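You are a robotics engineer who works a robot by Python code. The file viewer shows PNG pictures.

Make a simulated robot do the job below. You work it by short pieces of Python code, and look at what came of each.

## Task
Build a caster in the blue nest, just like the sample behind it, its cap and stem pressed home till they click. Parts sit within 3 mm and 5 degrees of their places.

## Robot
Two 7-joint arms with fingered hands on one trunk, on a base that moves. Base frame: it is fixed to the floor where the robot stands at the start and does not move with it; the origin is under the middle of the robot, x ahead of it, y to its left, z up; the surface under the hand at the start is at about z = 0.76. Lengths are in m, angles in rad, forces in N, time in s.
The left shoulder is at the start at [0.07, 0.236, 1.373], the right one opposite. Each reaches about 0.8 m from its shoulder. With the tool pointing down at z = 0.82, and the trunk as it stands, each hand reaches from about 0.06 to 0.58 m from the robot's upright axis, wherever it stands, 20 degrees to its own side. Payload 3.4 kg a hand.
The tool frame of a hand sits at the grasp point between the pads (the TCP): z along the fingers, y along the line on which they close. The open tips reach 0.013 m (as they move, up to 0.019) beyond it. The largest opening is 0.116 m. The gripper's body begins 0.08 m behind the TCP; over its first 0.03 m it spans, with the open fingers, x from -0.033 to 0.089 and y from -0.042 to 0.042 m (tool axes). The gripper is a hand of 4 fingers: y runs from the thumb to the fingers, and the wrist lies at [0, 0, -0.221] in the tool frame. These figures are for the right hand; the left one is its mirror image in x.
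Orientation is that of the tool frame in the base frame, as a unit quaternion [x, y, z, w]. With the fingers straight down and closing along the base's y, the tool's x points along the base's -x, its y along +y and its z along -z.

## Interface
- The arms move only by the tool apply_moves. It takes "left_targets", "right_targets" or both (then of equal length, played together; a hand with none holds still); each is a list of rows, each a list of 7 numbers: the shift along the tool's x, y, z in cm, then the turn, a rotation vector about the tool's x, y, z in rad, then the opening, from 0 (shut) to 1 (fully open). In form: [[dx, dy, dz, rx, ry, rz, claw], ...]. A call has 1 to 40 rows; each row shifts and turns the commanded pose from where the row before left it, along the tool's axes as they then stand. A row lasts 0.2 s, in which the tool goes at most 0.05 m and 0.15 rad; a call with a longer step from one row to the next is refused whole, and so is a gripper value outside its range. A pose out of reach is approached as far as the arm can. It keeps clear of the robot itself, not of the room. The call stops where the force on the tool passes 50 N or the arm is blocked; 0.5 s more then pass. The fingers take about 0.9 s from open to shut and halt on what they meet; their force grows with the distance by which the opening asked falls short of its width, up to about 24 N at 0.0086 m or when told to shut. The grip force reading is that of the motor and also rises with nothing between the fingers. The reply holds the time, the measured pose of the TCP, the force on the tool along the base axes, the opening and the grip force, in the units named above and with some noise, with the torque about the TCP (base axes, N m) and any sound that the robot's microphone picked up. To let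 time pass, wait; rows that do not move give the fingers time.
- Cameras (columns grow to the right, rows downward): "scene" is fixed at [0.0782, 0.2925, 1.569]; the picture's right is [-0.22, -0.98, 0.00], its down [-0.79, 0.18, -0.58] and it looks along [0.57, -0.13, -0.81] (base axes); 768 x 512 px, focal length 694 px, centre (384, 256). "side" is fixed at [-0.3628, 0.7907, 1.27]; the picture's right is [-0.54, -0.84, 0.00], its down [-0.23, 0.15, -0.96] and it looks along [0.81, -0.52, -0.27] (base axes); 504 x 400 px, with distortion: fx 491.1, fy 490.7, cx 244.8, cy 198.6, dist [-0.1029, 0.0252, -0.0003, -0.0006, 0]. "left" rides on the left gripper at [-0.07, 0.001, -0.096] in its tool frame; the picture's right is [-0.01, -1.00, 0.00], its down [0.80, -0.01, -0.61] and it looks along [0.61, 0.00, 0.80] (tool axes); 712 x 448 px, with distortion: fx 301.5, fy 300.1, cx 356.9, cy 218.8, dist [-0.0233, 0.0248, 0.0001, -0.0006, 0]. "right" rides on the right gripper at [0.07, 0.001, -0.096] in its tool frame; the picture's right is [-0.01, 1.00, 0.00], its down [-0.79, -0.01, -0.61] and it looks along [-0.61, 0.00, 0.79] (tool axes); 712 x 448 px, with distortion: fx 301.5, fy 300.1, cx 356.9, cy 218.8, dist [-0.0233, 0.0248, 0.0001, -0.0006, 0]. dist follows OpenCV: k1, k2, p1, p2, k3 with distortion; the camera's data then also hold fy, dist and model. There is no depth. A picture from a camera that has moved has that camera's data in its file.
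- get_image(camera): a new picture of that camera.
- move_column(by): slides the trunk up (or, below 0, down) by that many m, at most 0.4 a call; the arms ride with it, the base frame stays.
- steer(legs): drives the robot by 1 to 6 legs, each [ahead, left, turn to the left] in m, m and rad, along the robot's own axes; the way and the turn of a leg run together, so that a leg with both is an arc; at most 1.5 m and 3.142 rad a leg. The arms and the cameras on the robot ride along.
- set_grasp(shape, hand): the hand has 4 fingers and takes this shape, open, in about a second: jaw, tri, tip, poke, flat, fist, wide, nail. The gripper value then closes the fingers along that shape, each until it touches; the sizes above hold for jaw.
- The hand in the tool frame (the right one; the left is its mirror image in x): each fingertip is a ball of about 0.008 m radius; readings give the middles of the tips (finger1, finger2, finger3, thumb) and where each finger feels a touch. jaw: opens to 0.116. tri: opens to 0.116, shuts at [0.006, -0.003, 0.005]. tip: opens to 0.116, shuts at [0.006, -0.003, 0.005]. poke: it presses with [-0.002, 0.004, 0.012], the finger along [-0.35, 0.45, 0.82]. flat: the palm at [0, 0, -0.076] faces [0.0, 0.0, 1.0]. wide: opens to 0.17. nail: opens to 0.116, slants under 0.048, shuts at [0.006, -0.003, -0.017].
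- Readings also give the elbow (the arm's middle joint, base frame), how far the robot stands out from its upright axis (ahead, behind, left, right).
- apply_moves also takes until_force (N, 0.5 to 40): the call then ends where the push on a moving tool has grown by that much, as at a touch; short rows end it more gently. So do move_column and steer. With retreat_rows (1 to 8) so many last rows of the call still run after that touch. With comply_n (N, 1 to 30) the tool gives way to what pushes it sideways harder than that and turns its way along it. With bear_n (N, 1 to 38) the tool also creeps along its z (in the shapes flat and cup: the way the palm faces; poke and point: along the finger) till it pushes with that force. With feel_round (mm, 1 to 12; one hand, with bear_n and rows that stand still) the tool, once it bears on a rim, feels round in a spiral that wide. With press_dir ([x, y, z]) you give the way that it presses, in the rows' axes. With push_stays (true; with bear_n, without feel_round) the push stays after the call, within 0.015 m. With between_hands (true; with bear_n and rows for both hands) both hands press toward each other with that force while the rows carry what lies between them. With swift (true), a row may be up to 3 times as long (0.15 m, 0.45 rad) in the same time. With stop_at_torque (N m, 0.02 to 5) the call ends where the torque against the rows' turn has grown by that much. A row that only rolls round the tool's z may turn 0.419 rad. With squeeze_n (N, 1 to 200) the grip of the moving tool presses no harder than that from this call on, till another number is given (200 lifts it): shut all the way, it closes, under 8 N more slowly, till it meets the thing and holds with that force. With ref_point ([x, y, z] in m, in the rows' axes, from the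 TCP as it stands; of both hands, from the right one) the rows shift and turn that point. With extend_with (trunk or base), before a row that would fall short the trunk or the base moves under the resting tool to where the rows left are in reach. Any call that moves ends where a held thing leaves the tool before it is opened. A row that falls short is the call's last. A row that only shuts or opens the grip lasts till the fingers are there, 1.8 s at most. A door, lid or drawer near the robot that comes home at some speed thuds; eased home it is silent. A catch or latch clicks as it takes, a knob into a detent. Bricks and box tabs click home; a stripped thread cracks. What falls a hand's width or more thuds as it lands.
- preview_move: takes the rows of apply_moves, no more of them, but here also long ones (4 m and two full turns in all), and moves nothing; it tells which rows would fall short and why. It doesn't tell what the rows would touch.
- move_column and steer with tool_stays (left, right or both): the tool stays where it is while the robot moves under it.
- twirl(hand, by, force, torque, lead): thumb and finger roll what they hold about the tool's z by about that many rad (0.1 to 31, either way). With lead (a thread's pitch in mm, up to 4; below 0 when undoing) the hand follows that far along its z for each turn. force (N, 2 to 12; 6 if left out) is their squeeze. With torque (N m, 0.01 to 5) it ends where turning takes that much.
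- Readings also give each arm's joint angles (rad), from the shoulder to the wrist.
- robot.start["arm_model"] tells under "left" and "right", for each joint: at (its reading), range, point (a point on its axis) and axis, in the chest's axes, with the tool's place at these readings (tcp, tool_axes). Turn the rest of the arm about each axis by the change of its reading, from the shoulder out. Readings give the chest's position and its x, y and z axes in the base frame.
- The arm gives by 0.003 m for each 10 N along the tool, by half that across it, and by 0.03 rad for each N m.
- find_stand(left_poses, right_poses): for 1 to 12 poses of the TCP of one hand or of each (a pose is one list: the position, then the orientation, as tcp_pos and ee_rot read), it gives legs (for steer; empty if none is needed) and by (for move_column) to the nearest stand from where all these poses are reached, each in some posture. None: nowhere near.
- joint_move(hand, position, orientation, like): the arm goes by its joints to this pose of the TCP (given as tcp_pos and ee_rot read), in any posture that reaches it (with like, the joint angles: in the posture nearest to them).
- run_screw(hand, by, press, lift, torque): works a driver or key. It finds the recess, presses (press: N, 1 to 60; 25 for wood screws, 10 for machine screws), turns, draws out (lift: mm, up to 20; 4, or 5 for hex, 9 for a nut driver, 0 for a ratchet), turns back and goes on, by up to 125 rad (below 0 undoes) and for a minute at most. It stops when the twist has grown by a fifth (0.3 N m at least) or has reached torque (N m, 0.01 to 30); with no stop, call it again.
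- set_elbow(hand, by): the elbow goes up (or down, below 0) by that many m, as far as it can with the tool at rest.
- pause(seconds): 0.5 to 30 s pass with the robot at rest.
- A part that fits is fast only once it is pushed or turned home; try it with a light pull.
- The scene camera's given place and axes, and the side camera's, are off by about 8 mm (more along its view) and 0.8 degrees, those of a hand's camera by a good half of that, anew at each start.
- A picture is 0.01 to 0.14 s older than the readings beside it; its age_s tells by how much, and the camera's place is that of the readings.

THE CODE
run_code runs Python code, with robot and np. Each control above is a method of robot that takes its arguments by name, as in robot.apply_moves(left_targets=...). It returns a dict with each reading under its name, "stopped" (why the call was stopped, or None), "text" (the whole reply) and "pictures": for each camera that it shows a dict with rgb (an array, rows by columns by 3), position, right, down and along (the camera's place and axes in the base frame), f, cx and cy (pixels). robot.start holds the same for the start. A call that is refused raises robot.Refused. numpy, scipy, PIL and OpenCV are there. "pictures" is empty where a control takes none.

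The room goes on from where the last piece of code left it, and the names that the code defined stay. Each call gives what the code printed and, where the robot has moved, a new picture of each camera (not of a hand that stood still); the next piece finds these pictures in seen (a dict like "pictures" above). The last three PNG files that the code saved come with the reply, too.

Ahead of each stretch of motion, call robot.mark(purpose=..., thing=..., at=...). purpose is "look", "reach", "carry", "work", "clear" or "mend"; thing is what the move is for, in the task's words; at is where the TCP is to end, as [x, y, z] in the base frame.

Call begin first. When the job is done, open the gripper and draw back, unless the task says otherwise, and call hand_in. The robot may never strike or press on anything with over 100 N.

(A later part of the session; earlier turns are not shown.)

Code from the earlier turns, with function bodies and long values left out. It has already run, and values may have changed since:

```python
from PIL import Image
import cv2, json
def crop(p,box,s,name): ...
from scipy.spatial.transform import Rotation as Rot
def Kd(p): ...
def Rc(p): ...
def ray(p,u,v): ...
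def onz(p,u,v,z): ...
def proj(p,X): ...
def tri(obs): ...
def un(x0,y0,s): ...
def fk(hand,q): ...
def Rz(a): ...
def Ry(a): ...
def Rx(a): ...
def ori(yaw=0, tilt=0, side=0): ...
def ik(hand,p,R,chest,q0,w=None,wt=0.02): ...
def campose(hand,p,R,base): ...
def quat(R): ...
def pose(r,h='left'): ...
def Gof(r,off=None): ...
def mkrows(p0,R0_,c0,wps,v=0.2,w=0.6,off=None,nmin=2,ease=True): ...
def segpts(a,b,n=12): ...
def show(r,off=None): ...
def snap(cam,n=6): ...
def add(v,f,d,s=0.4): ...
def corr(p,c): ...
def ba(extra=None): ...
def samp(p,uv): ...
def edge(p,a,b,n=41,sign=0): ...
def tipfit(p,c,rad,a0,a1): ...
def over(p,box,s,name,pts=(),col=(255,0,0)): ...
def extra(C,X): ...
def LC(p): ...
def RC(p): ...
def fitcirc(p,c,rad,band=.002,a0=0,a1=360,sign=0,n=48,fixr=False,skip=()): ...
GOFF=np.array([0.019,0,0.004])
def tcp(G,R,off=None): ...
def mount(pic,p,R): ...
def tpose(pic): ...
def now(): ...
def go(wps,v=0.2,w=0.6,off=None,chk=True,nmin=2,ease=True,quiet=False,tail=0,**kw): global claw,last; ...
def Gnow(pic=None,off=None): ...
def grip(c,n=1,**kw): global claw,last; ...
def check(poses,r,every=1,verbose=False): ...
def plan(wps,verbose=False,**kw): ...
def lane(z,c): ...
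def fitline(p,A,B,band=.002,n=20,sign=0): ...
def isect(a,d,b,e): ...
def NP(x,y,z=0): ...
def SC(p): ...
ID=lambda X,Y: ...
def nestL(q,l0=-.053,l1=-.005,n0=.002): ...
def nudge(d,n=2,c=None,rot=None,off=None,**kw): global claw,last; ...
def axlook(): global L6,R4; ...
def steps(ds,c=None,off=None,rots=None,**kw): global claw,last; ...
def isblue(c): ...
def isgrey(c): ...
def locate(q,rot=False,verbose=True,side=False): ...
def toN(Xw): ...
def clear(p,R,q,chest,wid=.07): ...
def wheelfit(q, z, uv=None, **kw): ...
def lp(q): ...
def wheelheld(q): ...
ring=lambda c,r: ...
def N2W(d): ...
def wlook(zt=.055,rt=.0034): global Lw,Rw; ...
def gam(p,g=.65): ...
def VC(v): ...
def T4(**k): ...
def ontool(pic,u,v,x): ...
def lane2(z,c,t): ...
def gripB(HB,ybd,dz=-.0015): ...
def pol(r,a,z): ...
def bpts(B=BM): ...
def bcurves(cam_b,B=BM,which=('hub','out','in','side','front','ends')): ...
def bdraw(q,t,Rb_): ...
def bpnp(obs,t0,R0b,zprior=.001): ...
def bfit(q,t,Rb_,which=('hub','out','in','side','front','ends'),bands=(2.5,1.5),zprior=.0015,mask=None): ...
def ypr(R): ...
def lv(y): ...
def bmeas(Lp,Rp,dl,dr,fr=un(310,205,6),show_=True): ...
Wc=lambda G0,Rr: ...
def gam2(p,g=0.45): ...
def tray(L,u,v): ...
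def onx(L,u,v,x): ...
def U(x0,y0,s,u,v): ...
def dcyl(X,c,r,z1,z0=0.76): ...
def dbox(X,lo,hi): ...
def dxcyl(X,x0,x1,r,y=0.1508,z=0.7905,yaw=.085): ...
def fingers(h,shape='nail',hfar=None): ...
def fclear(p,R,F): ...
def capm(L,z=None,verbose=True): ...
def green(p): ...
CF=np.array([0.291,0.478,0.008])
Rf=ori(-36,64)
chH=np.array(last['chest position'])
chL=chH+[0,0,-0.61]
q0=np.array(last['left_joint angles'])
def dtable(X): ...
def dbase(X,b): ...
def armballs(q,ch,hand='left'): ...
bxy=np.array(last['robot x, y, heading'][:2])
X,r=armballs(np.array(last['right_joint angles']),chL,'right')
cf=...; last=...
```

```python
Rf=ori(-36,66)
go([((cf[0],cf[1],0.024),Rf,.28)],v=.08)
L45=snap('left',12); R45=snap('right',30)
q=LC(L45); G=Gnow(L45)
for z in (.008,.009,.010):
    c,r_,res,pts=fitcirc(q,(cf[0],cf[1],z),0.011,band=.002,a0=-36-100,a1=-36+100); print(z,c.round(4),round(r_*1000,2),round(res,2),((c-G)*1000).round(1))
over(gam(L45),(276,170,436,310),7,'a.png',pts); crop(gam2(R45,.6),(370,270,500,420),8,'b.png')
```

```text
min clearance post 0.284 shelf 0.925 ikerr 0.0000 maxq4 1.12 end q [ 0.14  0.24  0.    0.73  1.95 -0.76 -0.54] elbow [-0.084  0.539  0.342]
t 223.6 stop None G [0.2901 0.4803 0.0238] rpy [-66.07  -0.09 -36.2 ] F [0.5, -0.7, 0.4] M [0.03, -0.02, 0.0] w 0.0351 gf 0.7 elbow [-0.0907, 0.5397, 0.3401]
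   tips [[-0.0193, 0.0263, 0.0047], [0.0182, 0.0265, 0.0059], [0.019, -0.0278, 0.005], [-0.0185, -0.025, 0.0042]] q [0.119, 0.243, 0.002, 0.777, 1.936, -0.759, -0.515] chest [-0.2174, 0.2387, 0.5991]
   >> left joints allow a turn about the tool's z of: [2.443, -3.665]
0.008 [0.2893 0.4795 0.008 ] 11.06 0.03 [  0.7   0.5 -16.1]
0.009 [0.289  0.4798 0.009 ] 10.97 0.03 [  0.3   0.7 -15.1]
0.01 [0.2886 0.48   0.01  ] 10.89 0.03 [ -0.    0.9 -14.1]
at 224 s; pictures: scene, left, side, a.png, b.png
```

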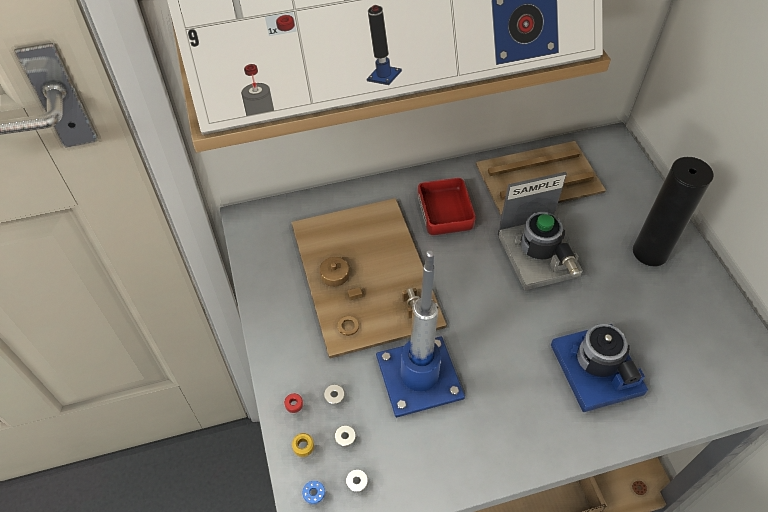

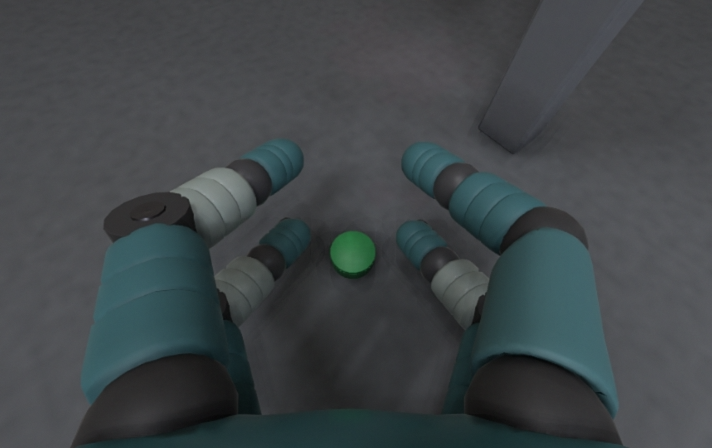

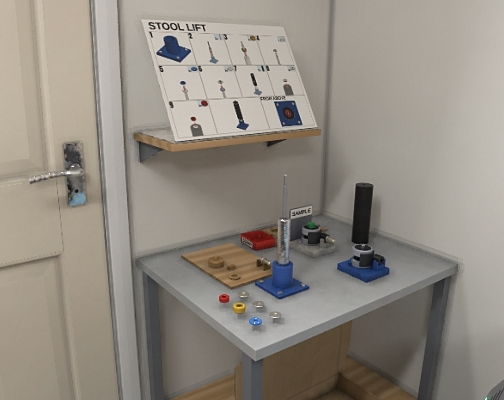

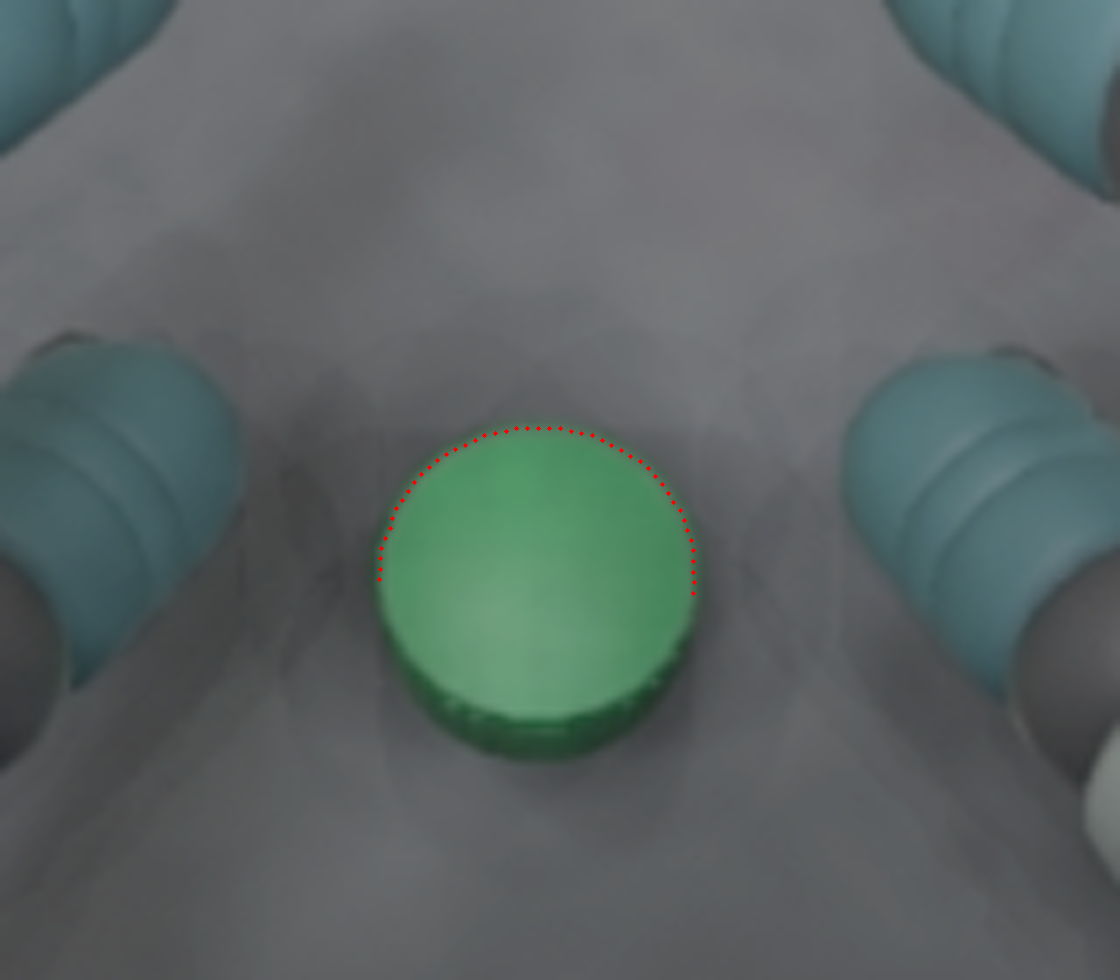

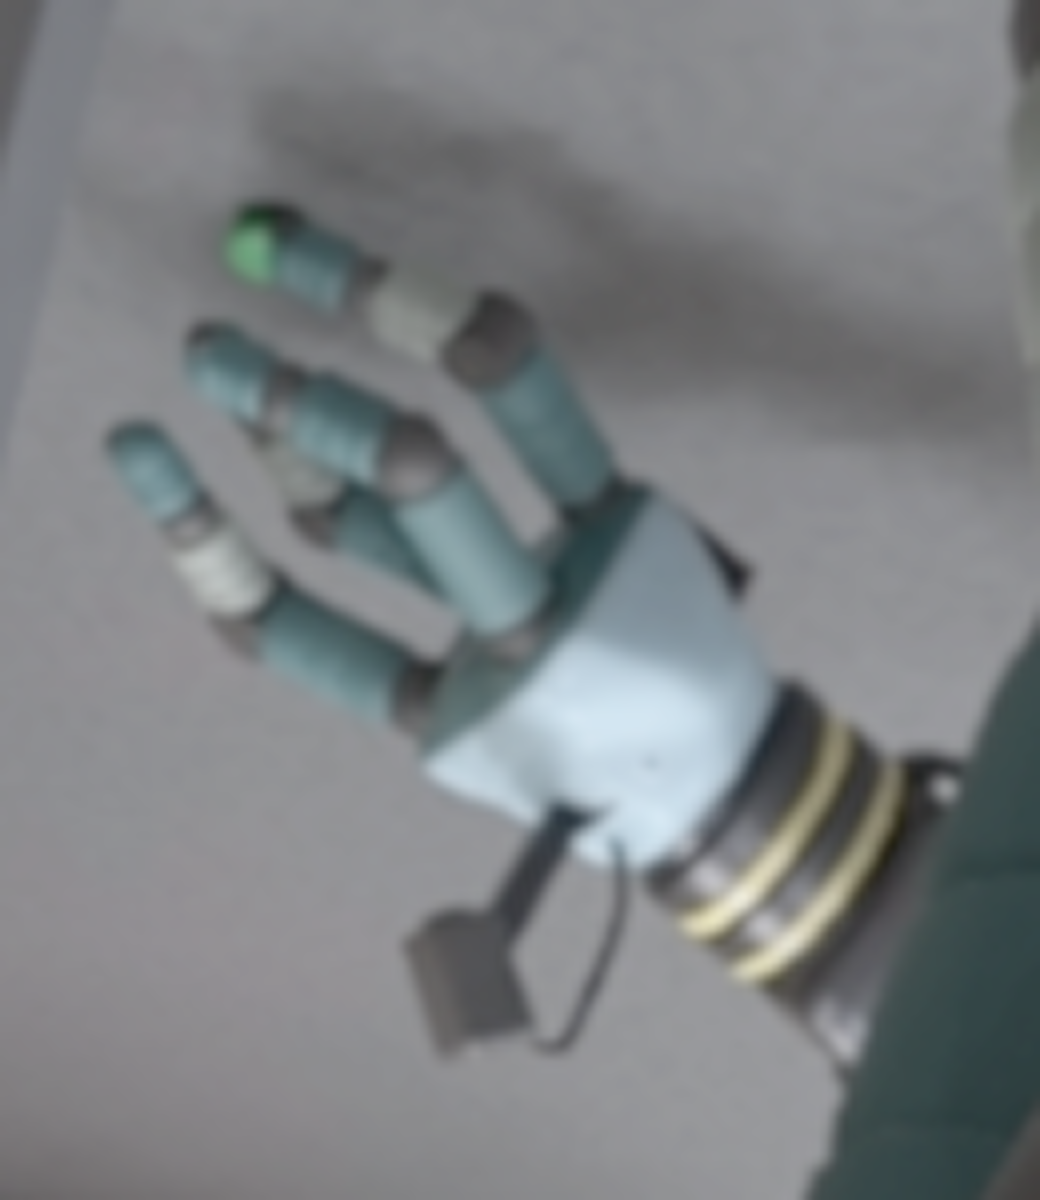

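```python
b=onz(q,*U(276,170,7,538,762),0.0)
for z in (.007,.008,.009,.010,.011): print(z,((onz(q,*U(276,170,7,538,720),z)-b)[:2]@[.81,-.59]*1000).round(2),((onz(q,*U(276,170,7,540,428),z)-b)[:2]@[.81,-.59]*1000).round(2))
steps([(-0.0003,0.0008,-0.007),(0,0,-0.005),(0,0,-0.002),(0,0,-0.0015),(0,0,-0.0015),(0,0,-0.001),(0,0,-0.001),(0,0,-0.001)],c=0.25,until_force=5)
L46=snap('left',12)
def capj(L,verbose=True,h=.0015):
    q=LC(L); G=Gnow(L); p,R=tpose(L); yaw=np.degrees(np.arctan2(-R[0,1],R[1,1]))
    f=np.array([np.cos(np.radians(yaw)),np.sin(np.radians(yaw)),0]); l=np.array([-f[1],f[0],0])
    c,r_,res,pts=fitcirc(q,G+[0,0,h],0.011,band=.002,n=40,a0=yaw-55,a1=yaw+55,fixr=True)
    if verbose: print('cap fwd %.2f left %.2f res %.2f'%((c-G)@f*1000,(c-G)@l*1000,res),'G',G.round(4))
    return c,pts
c,pts=capj(L46); over(gam(L46),(286,180,426,300),8,'a.png',pts)
```

```text
0.007 0.78 23.18
0.008 0.45 22.69
0.009 0.11 22.19
0.01 -0.22 21.7
0.011 -0.56 21.2
t 225.8 stop stopped in row 8 (left hand): the force on the tool changed by as much as was asked; the commanded pose now lies on the row's line, as far along as the tool got G [0.2907 0.4822 0.0087] rpy [-66.08  -0.12 -36.35] F [-2.1, 0.2, 3.9] M [0.03, 0.04, -0.01] w 0.0283 gf 0.1 elbow [-0.0642, 0.5374, 0.3464]
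   tips [[-0.019, 0.0216, 0.0037], [0.0189, 0.0226, 0.0054], [0.0193, -0.0232, 0.0052], [-0.0191, -0.0224, 0.0051]] q [0.218, 0.216, 0.044, 0.569, 1.965, -0.817, -0.653] chest [-0.2177, 0.2386, 0.5991]
   >> left_touch: [-, [0.0237, 0.0234, 0.0136], [0.0227, -0.0253, 0.0142], -]
   >> left joints allow a turn about the tool's z of: [2.269, -3.665]
   >> stopped in row 8 (left hand): the force on the tool changed by as much as was asked; the commanded pose now lies on the row's line, as far along as the tool got
   asked [ -0.3   0.8 -20. ] true [  1.27   3.4  -16.39] turn [-0.04  0.15 -0.03] now [0.2899 0.4824 0.0077]
cap fwd 0.75 left -0.01 res 0.03 G [0.2899 0.4824 0.0077]
at 226 s; pictures: scene, left, side, a.png
```

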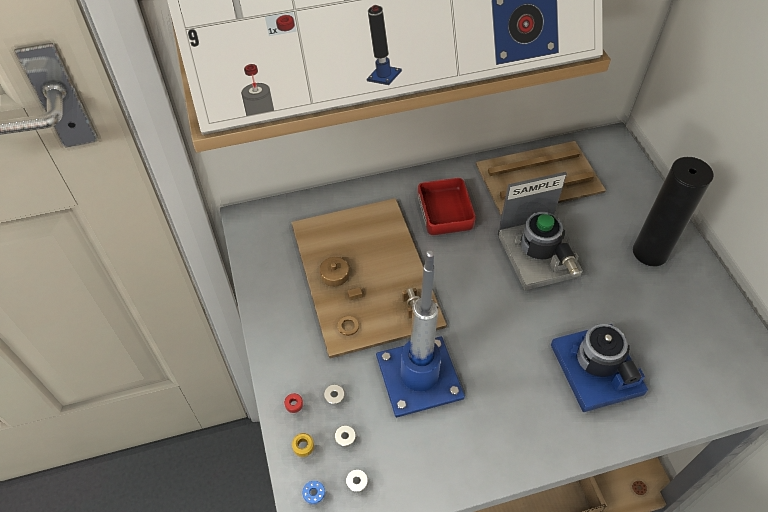

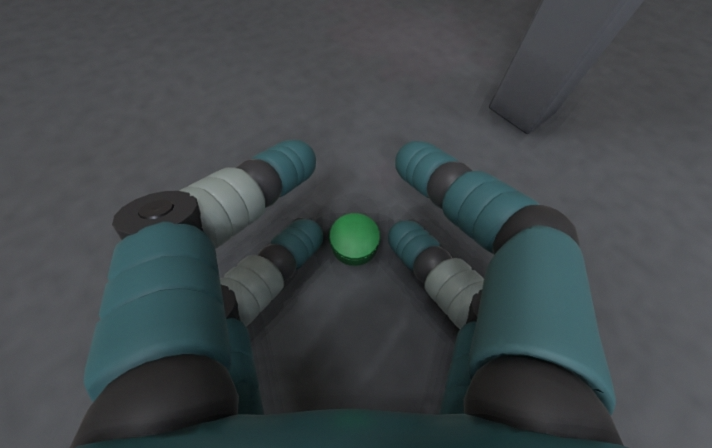

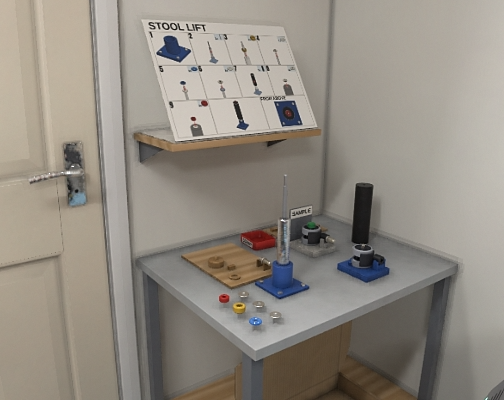

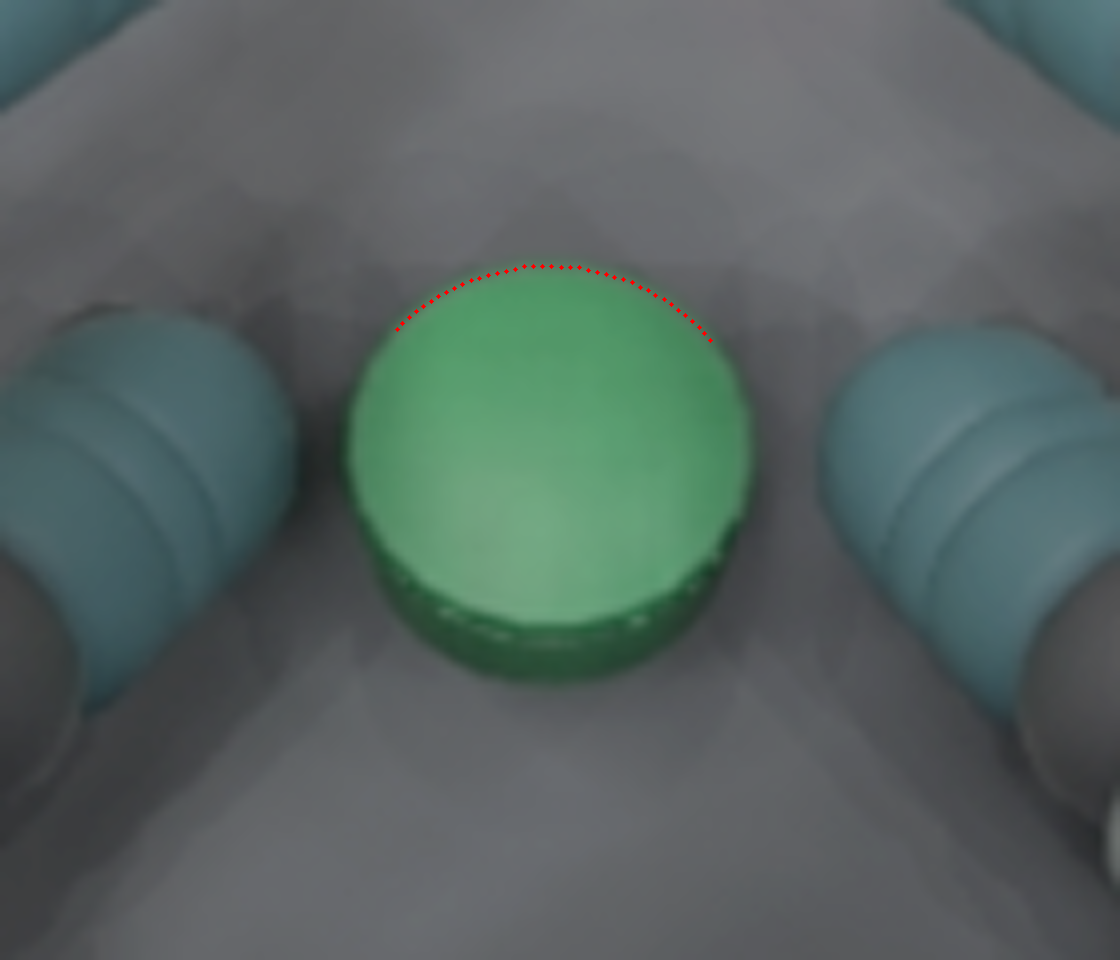

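```python
p,R=now(); dn=(R.T@np.array([0,0,-1.])).round(4).tolist()
grip(0,n=1,squeeze_n=4,bear_n=3,press_dir=dn)
def capx(L,verbose=True):
    """sub-pixel outline of the held cap in the hand picture"""
    a=L['rgb'].astype(np.float32); gch=a[...,1]-.5*(a[...,0]+a[...,2]); Y=a.mean(2)
    def cross(prof,i0,up):
        hi=np.median(prof[i0+4:i0+8]) if up else np.median(prof[i0-7:i0-3]); lo=np.median(prof[i0-7:i0-3]) if up else np.median(prof[i0+4:i0+8])
        seg=(prof[i0-3:i0+4]-lo)/(hi-lo); return i0+3.5-seg.sum() if up else i0-3.5+seg.sum()
    col=gch[:,351:359].mean(1); gcol=a[:,351:359,1].mean(1); m=np.where(col[195:290]>.5*col[225:245].mean())[0]+195
    top=cross(col,m[0],True); i=int(np.argmin(np.diff(gcol[245:275])))+245
    d=-np.diff(gcol)[i-2:i+3].clip(None,0); near=(d*(np.arange(i-2,i+3)+.5)).sum()/d.sum()
    j=np.where(col[245:290]>4+np.median(col[275:290]))[0].max()+245
    ro=gch[int(top)+5:int(top)+9].mean(0); mm=np.where(ro[325:385]>.5*ro[350:360].mean())[0]+325
    u=(cross(ro,mm[0],True)+cross(ro,mm[-1],False))/2
    if verbose: print('far edge %.2f near edge %.2f bottom %d mid u %.2f'%(top,near,j,u))
    return top,near,j,u
L47=snap('left',12); capx(L47); capj(L47)
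robot.mark(purpose='carry',thing='cap',at=tcp((0.424,-0.058,0.856),Rf))
steps([(0,0,.001),(0,0,.0015)]+[(0,0,.002)]*9)
L48=snap('left',12); capx(L48); capj(L48)
t=[cv2.resize(np.ascontiguousarray(gam(L)['rgb'][195:285,305:405]),None,fx=7,fy=7,interpolation=cv2.INTER_CUBIC) for L in(L47,L48)]
Image.fromarray(np.hstack(t)).save('a.png')
```

```text
t 227.9 stop None G [0.2898 0.481  0.0085] rpy [-66.01   0.09 -36.08] F [1.3, 0.7, 2.7] M [0.05, -0.06, -0.02] w 0.0028 gf 3.6 elbow [-0.0621, 0.5372, 0.3454]
   tips [[-0.019, 0.0075, 0.0042], [0.0192, 0.0166, 0.0044], [0.0197, -0.0169, 0.0051], [-0.0187, -0.0037, 0.0035]] q [0.213, 0.215, 0.044, 0.576, 1.965, -0.813, -0.653] chest [-0.2175, 0.2386, 0.5991]
   >> left_touch: [-, [0.0207, 0.0143, 0.0079], [0.0182, -0.0111, 0.0029], -]
   >> left joints allow a turn about the tool's z of: [2.269, -3.665]
far edge 215.45 near edge 260.48 bottom 268 mid u 353.30
cap fwd -0.43 left 0.60 res 0.02 G [0.2895 0.4799 0.0087]
t 231.3 stop None G [0.2892 0.4822 0.0286] rpy [-66.04  -0.   -36.14] F [0.5, -0.9, -0.2] M [0.03, -0.02, 0.0] w 0.0023 gf 4.3 elbow [-0.0958, 0.5408, 0.3392]
   tips [[-0.019, 0.0075, 0.0042], [0.0193, 0.0157, 0.0048], [0.0193, -0.016, 0.0039], [-0.0187, -0.0037, 0.0035]] q [0.101, 0.248, 0.005, 0.815, 1.916, -0.752, -0.487] chest [-0.2174, 0.2387, 0.5991]
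   >> left_touch: [-, [0.0169, 0.0102, 0.0054], [0.0177, -0.0101, 0.0027], -]
   >> left joints allow a turn about the tool's z of: [2.443, -3.665]
   asked [ 0.   0.  20.5] true [-1.52  1.45 20.64] turn [-0.04 -0.02  0.05] now [0.288  0.4813 0.0293]
far edge 215.41 near edge 260.28 bottom 269 mid u 353.14
cap fwd -0.51 left 0.61 res 0.04 G [0.288  0.4813 0.0293]
at 231 s; pictures: scene, left, side, a.png
```

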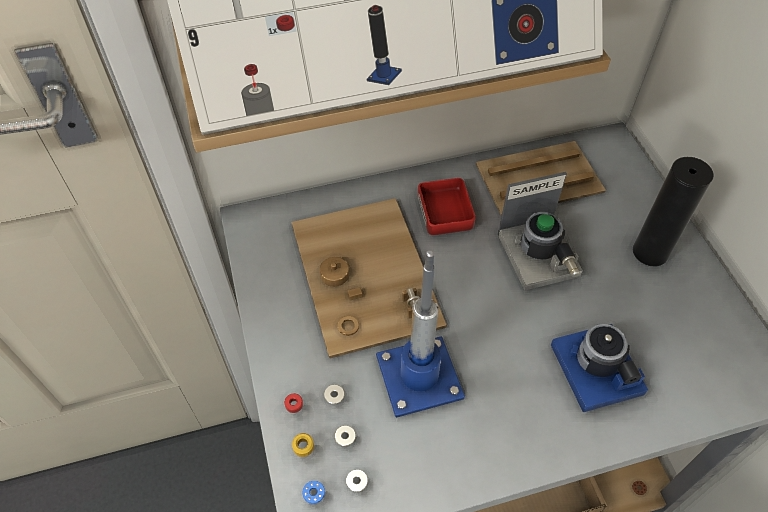

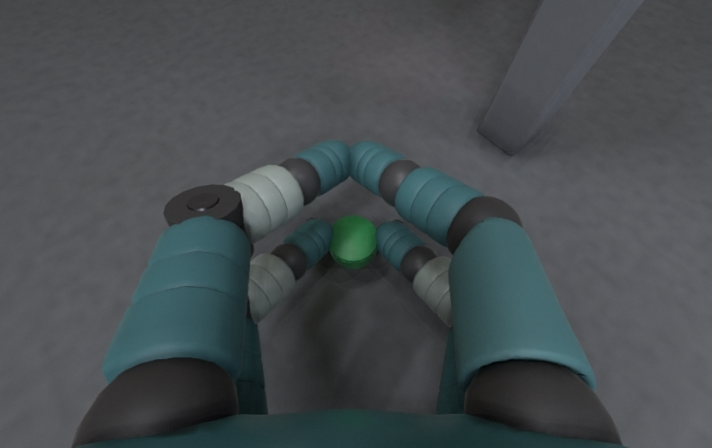

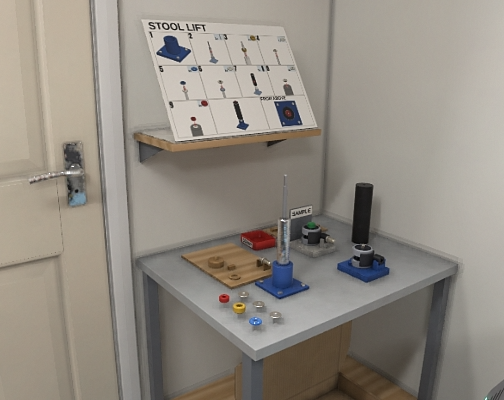

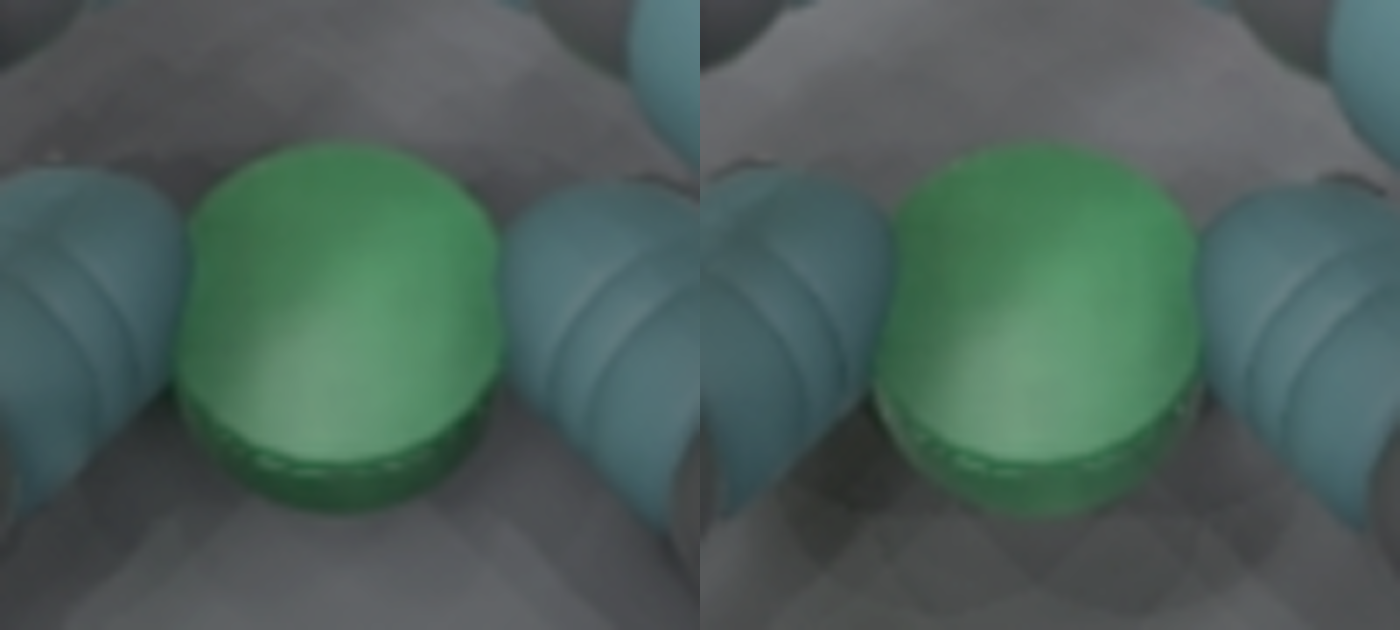

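```python
last=robot.move_column(by=0.12); show(last)
L49=snap('left',12); m=capx(L49); capj(L49)
if abs(m[0]-215.4)<.8 and abs(m[1]-260.3)<.8:
    last=robot.move_column(by=0.30); show(last)
    L49=snap('left',12); m=capx(L49); capj(L49)
t=[cv2.resize(np.ascontiguousarray(gam(L)['rgb'][195:285,305:405]),None,fx=7,fy=7,interpolation=cv2.INTER_CUBIC) for L in(L48,L49)]
Image.fromarray(np.hstack(t)).save('a.png')
```

```text
t 233.2 stop None G [0.2891 0.4819 0.1468] rpy [-66.04  -0.   -36.14] F [-0.9, -0.4, 0.6] M [0.01, 0.01, -0.03] w 0.0023 gf 3.9 elbow [-0.0926, 0.5406, 0.4541]
   tips [[-0.019, 0.0075, 0.0042], [0.0193, 0.0157, 0.0048], [0.0193, -0.016, 0.0039], [-0.0187, -0.0037, 0.0035]] q [0.096, 0.25, 0.002, 0.826, 1.918, -0.749, -0.48] chest [-0.2176, 0.2389, 0.7174]
   >> left_touch: [-, [0.0177, 0.0114, 0.0045], [0.0178, -0.0094, 0.0026], -]
far edge 215.46 near edge 260.33 bottom 269 mid u 353.32
cap fwd -0.50 left 0.64 res 0.04 G [0.2899 0.4803 0.1477]
t 237.4 stop None G [0.2899 0.4813 0.4465] rpy [-66.04  -0.   -36.14] F [0.3, 0.0, -0.2] M [-0.02, -0.03, 0.03] w 0.0023 gf 4.2 elbow [-0.0939, 0.5409, 0.7581]
   tips [[-0.019, 0.0075, 0.0042], [0.0193, 0.0157, 0.0048], [0.0193, -0.016, 0.0039], [-0.0187, -0.0037, 0.0035]] q [0.103, 0.248, 0.0, 0.812, 1.925, -0.752, -0.49] chest [-0.2162, 0.2388, 1.0181]
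   >> left_touch: [-, [0.0178, 0.0113, 0.0048], [0.0182, -0.0093, 0.0026], -]
far edge 215.36 near edge 260.55 bottom 269 mid u 353.28
cap fwd -0.57 left 0.60 res 0.04 G [0.2901 0.4819 0.448 ]
at 237 s; pictures: scene, right, left, side, a.png
```

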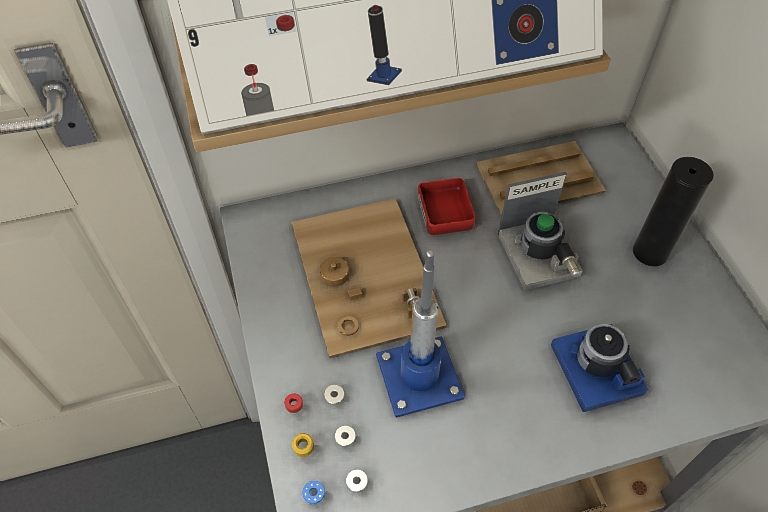

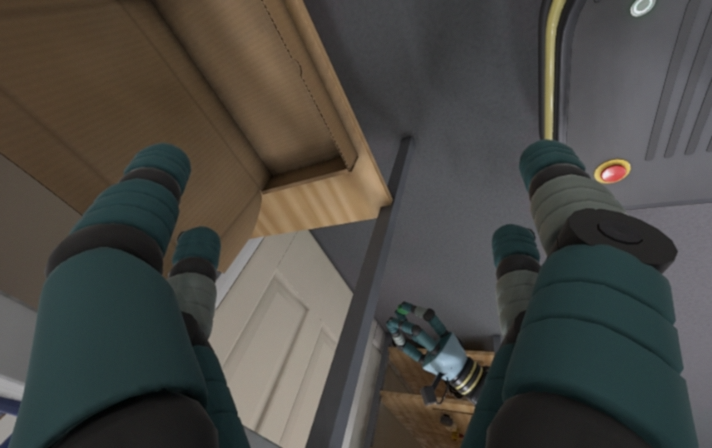

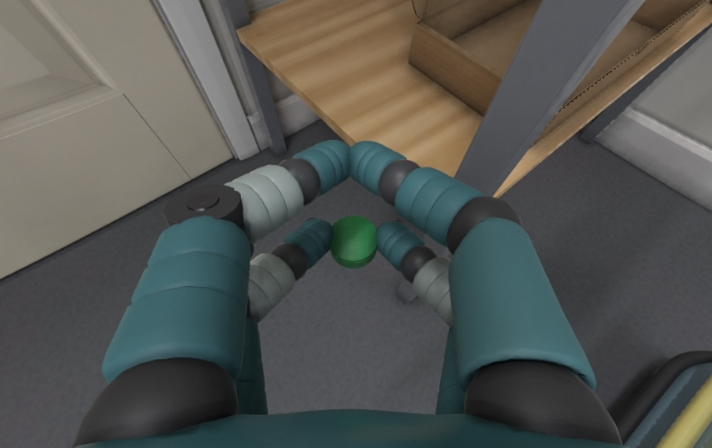

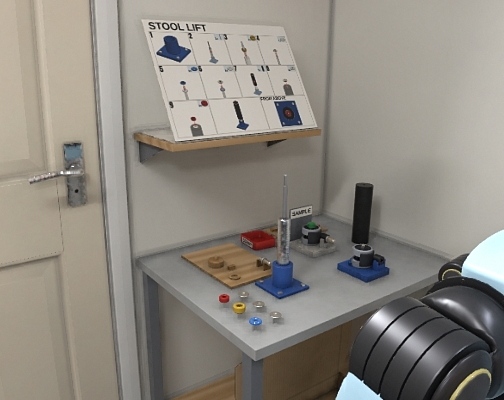

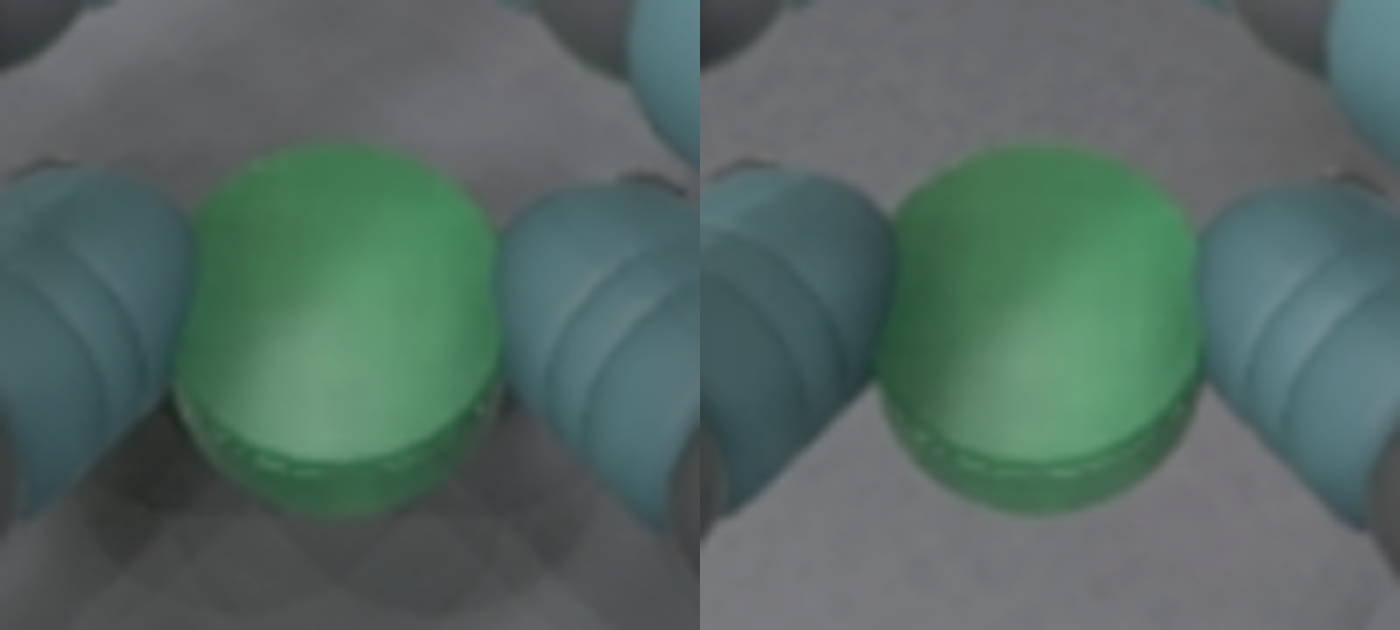

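```python
last=robot.move_column(by=0.186); show(last)
L49=snap('left',12); m=capx(L49); capj(L49)
bx,by,_=last['robot x, y, heading']
Rc2=ori(-42,66)
W=[((0.262,0.465,0.72),ori(-40,66),0),((0.225,0.37,0.835),ori(-44,66),0),((0.206,0.183,0.868),Rc2,0)]
plan(W,v=.06,verbose=True)
```

```text
t 240.1 stop None G [0.2909 0.4805 0.6328] rpy [-66.04  -0.   -36.14] F [-0.4, 0.7, 1.0] M [0.0, -0.03, -0.04] w 0.0023 gf 3.7 elbow [-0.0941, 0.5426, 0.9436]
   tips [[-0.019, 0.0075, 0.0042], [0.0193, 0.0157, 0.0048], [0.0193, -0.016, 0.0039], [-0.0187, -0.0037, 0.0035]] q [0.101, 0.248, 0.0, 0.812, 1.925, -0.752, -0.492] chest [-0.2176, 0.2399, 1.2047]
   >> left_touch: [-, [0.0179, 0.0109, 0.0049], [0.0178, -0.0105, 0.0034], -]
far edge 215.58 near edge 260.53 bottom 269 mid u 353.16
cap fwd -0.50 left 0.57 res 0.05 G [0.2895 0.4806 0.6338]
39 rows
[0.289 0.481 0.636] post 0.290 [ 0.1   0.25 -0.    0.81  1.92 -0.75 -0.49] [-0.094  0.542  0.945]
[0.286 0.48  0.643] post 0.292 [ 0.07  0.26 -0.02  0.88  1.91 -0.74 -0.44] [-0.104  0.546  0.944]
[0.283 0.479 0.655] post 0.293 [ 0.02  0.29 -0.03  0.99  1.89 -0.72 -0.36] [-0.116  0.552  0.944]
[0.279 0.478 0.666] post 0.294 [-0.02  0.32 -0.05  1.08  1.87 -0.7  -0.29] [-0.128  0.559  0.944]
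[0.275 0.476 0.678] post 0.295 [-0.06  0.34 -0.07  1.16  1.85 -0.68 -0.23] [-0.138  0.565  0.946]
[0.272 0.473 0.689] post 0.296 [-0.1   0.37 -0.08  1.24  1.83 -0.66 -0.17] [-0.147  0.572  0.948]
[0.268 0.471 0.7  ] post 0.296 [-0.13  0.4  -0.09  1.31  1.81 -0.65 -0.12] [-0.155  0.578  0.951]
[0.265 0.468 0.71 ] post 0.296 [-0.16  0.42 -0.1   1.38  1.79 -0.63 -0.06] [-0.161  0.584  0.953]
[0.262 0.465 0.721] post 0.296 [-0.18  0.45 -0.1   1.44  1.77 -0.62 -0.01] [-0.167  0.59   0.956]
[0.259 0.461 0.731] post 0.296 [-0.21  0.47 -0.11  1.5   1.75 -0.6   0.04] [-0.173  0.596  0.96 ]
[0.255 0.457 0.742] post 0.295 [-0.23  0.5  -0.12  1.56  1.73 -0.58  0.1 ] [-0.178  0.602  0.963]
[0.252 0.451 0.752] post 0.293 [-0.25  0.52 -0.13  1.62  1.7  -0.57  0.16] [-0.182  0.608  0.967]
[0.249 0.445 0.763] post 0.291 [-0.27  0.55 -0.14  1.67  1.66 -0.55  0.22] [-0.186  0.614  0.971]
[0.245 0.438 0.774] post 0.289 [-0.29  0.57 -0.15  1.73  1.62 -0.53  0.29] [-0.189  0.619  0.974]
[0.242 0.43  0.784] post 0.285 [-0.3   0.59 -0.16  1.78  1.57 -0.51  0.36] [-0.191  0.623  0.977]
[0.239 0.422 0.794] post 0.281 [-0.31  0.61 -0.17  1.83  1.52 -0.5   0.43] [-0.193  0.627  0.98 ]
[0.236 0.413 0.804] post 0.276 [-0.32  0.62 -0.17  1.88  1.45 -0.5   0.51] [-0.194  0.629  0.982]
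[0.233 0.404 0.812] post 0.272 [-0.33  0.62 -0.18  1.92  1.39 -0.5   0.58] [-0.196  0.629  0.982]
[0.231 0.395 0.82 ] post 0.267 [-0.33  0.61 -0.18  1.96  1.32 -0.5   0.65] [-0.198  0.627  0.981]
[0.229 0.386 0.827] post 0.262 [-0.33  0.59 -0.19  1.99  1.25 -0.52  0.71] [-0.199  0.623  0.979]
[0.226 0.377 0.832] post 0.257 [-0.34  0.57 -0.19  2.02  1.18 -0.53  0.76] [-0.201  0.619  0.976]
[0.225 0.368 0.836] post 0.253 [-0.34  0.55 -0.2   2.04  1.12 -0.55  0.8 ] [-0.202  0.613  0.973]
[0.223 0.359 0.839] post 0.248 [-0.34  0.52 -0.21  2.06  1.06 -0.56  0.84] [-0.204  0.606  0.969]
[0.221 0.349 0.842] post 0.243 [-0.34  0.49 -0.22  2.08  1.   -0.58  0.87] [-0.205  0.598  0.966]
[0.22  0.339 0.846] post 0.239 [-0.34  0.46 -0.23  2.1   0.94 -0.6   0.9 ] [-0.206  0.59   0.962]
[0.218 0.329 0.849] post 0.234 [-0.34  0.42 -0.24  2.11  0.89 -0.61  0.93] [-0.207  0.581  0.958]
[0.216 0.318 0.851] post 0.238 [-0.34  0.39 -0.26  2.12  0.83 -0.63  0.95] [-0.208  0.571  0.954]
[0.215 0.307 0.854] post 0.232 [-0.33  0.35 -0.28  2.13  0.78 -0.65  0.97] [-0.209  0.561  0.951]
[0.214 0.296 0.857] post 0.226 [-0.33  0.31 -0.3   2.14  0.72 -0.66  0.99] [-0.21   0.551  0.948]
[0.212 0.284 0.859] post 0.221 [-0.33  0.27 -0.32  2.14  0.66 -0.68  1.01] [-0.211  0.54   0.945]
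[0.211 0.272 0.861] post 0.215 [-0.33  0.23 -0.34  2.14  0.61 -0.69  1.02] [-0.212  0.528  0.942]
[0.21  0.26  0.863] post 0.210 [-0.33  0.19 -0.36  2.14  0.55 -0.7   1.03] [-0.212  0.516  0.94 ]
[0.209 0.247 0.864] post 0.205 [-0.33  0.15 -0.39  2.13  0.5  -0.71  1.04] [-0.213  0.504  0.939]
[0.208 0.234 0.866] post 0.201 [-0.33  0.1  -0.41  2.13  0.44 -0.72  1.05] [-0.214  0.491  0.938]
[0.207 0.221 0.867] post 0.197 [-0.33  0.06 -0.43  2.11  0.39 -0.72  1.06] [-0.214  0.479  0.938]
[0.207 0.207 0.867] post 0.193 [-0.33  0.01 -0.46  2.1   0.34 -0.72  1.07] [-0.215  0.466  0.938]
[0.206 0.194 0.868] post 0.190 [-0.33 -0.03 -0.48  2.08  0.28 -0.71  1.07] [-0.216  0.453  0.939]
[0.206 0.186 0.868] post 0.189 [-0.33 -0.06 -0.5   2.06  0.25 -0.71  1.08] [-0.216  0.445  0.94 ]
[0.206 0.183 0.868] post 0.189 [-0.34 -0.07 -0.5   2.06  0.24 -0.71  1.08] [-0.216  0.443  0.94 ]
min clearance post 0.189 shelf 0.363 ikerr 0.0000 maxq4 2.14 end q [-0.34 -0.07 -0.5   2.06  0.24 -0.71  1.08] elbow [-0.216  0.443  0.94 ]
every row is in reach
left fingertips at the last pose, as now bent (base frame): [[0.224, 0.179, 0.902], [0.218, 0.195, 0.867], [0.196, 0.171, 0.868], [0.216, 0.17, 0.902]]
at 240 s; pictures: scene, right, left, side
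```

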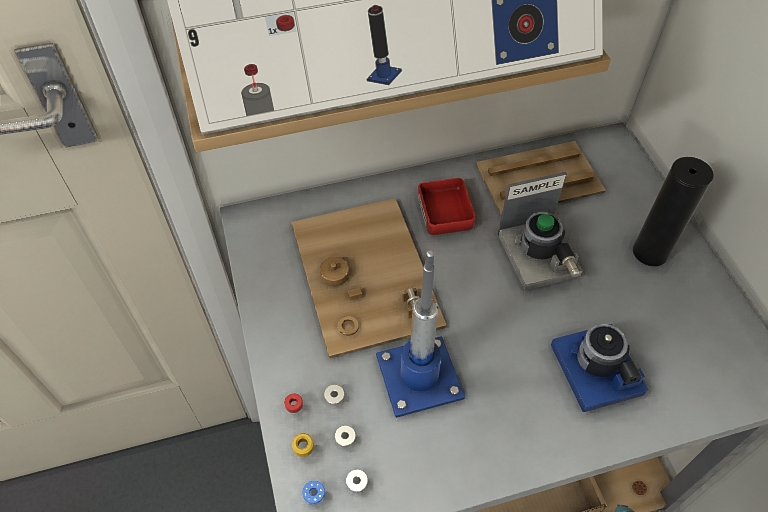

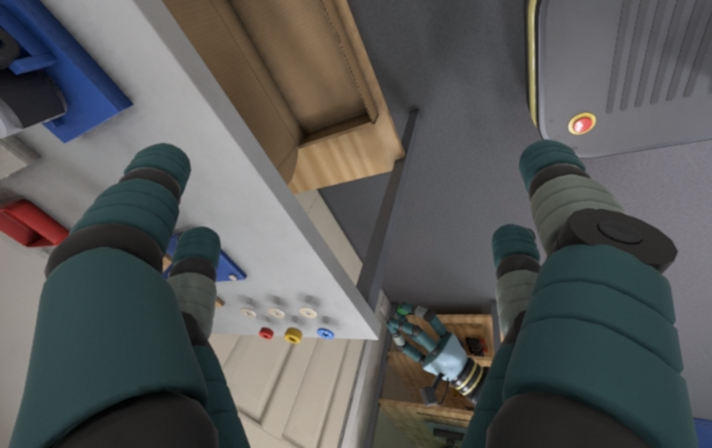

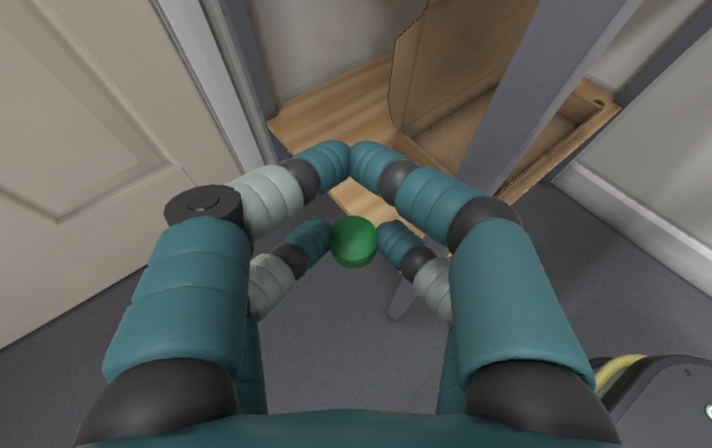

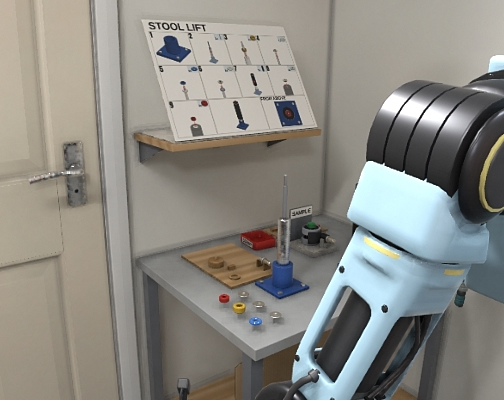

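```python
ref=(215.5,260.45)
for w_ in W:
    go([w_],v=.05,chk=False)
    L50=snap('left',12); m=capx(L50); capj(L50)
    if last['stopped'] or abs(m[0]-ref[0])>1.0 or abs(m[1]-ref[1])>1.0: print('halt'); break
t=[cv2.resize(np.ascontiguousarray(gam(L)['rgb'][195:285,305:405]),None,fx=7,fy=7,interpolation=cv2.INTER_CUBIC) for L in(L49,L50)]
Image.fromarray(np.hstack(t)).save('a.png')
```

```text
t 243.6 stop None G [0.2602 0.4662 0.7191] rpy [-65.92  -0.36 -39.65] F [-0.5, -0.4, -0.6] M [0.01, -0.04, 0.0] w 0.0022 gf 3.3 elbow [-0.1686, 0.5916, 0.9546]
   tips [[-0.019, 0.0075, 0.0042], [0.0193, 0.0157, 0.0048], [0.0193, -0.016, 0.0039], [-0.0187, -0.0037, 0.0035]] q [-0.199, 0.44, -0.089, 1.452, 1.761, -0.618, -0.005] chest [-0.2178, 0.2401, 1.2046]
   >> left_touch: [-, [0.0172, 0.011, 0.0049], [0.0185, -0.0102, 0.0029], -]
   >> left joints allow a turn about the tool's z of: [2.967, -3.665]
far edge 215.53 near edge 260.32 bottom 269 mid u 353.43
cap fwd -0.53 left 0.53 res 0.03 G [0.2606 0.4655 0.7191]
t 247.5 stop None G [0.2262 0.3718 0.8348] rpy [-65.94   0.34 -43.86] F [0.1, -1.5, 0.9] M [0.04, 0.03, -0.03] w 0.0022 gf 4.1 elbow [-0.2002, 0.6157, 0.9737]
   tips [[-0.019, 0.0075, 0.0042], [0.0193, 0.0157, 0.0048], [0.0193, -0.016, 0.0039], [-0.0187, -0.0037, 0.0035]] q [-0.339, 0.572, -0.209, 2.047, 1.115, -0.524, 0.817] chest [-0.2179, 0.24, 1.2048]
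   >> left_touch: [-, [0.0177, 0.0111, 0.0037], [0.0181, -0.0097, 0.0027], -]
   >> left joints allow a turn about the tool's z of: [6.283, -2.618]
far edge 215.29 near edge 259.52 bottom 268 mid u 353.94
cap fwd -0.49 left 0.21 res 0.04 G [0.2262 0.3704 0.8341]
t 252.2 stop None G [0.2046 0.1827 0.8682] rpy [-66.08  -0.16 -42.34] F [-0.2, -0.2, 0.0] M [0.0, -0.02, -0.07] w 0.0022 gf 3.8 elbow [-0.2189, 0.4468, 0.9397]
   tips [[-0.019, 0.0075, 0.0042], [0.0193, 0.0157, 0.0048], [0.0193, -0.016, 0.0039], [-0.0187, -0.0037, 0.0035]] q [-0.344, -0.056, -0.508, 2.068, 0.241, -0.705, 1.082] chest [-0.2164, 0.2379, 1.2046]
   >> left_touch: [-, [0.0178, 0.0105, 0.0041], [0.0192, -0.0112, 0.0029], -]
   >> left joints allow a turn about the tool's z of: [6.283, -0.175]
far edge 215.61 near edge 259.01 bottom 269 mid u 353.76
cap fwd -0.54 left -0.02 res 0.04 G [0.2031 0.181  0.8684]
halt
at 252 s; pictures: scene, left, side, a.png
```

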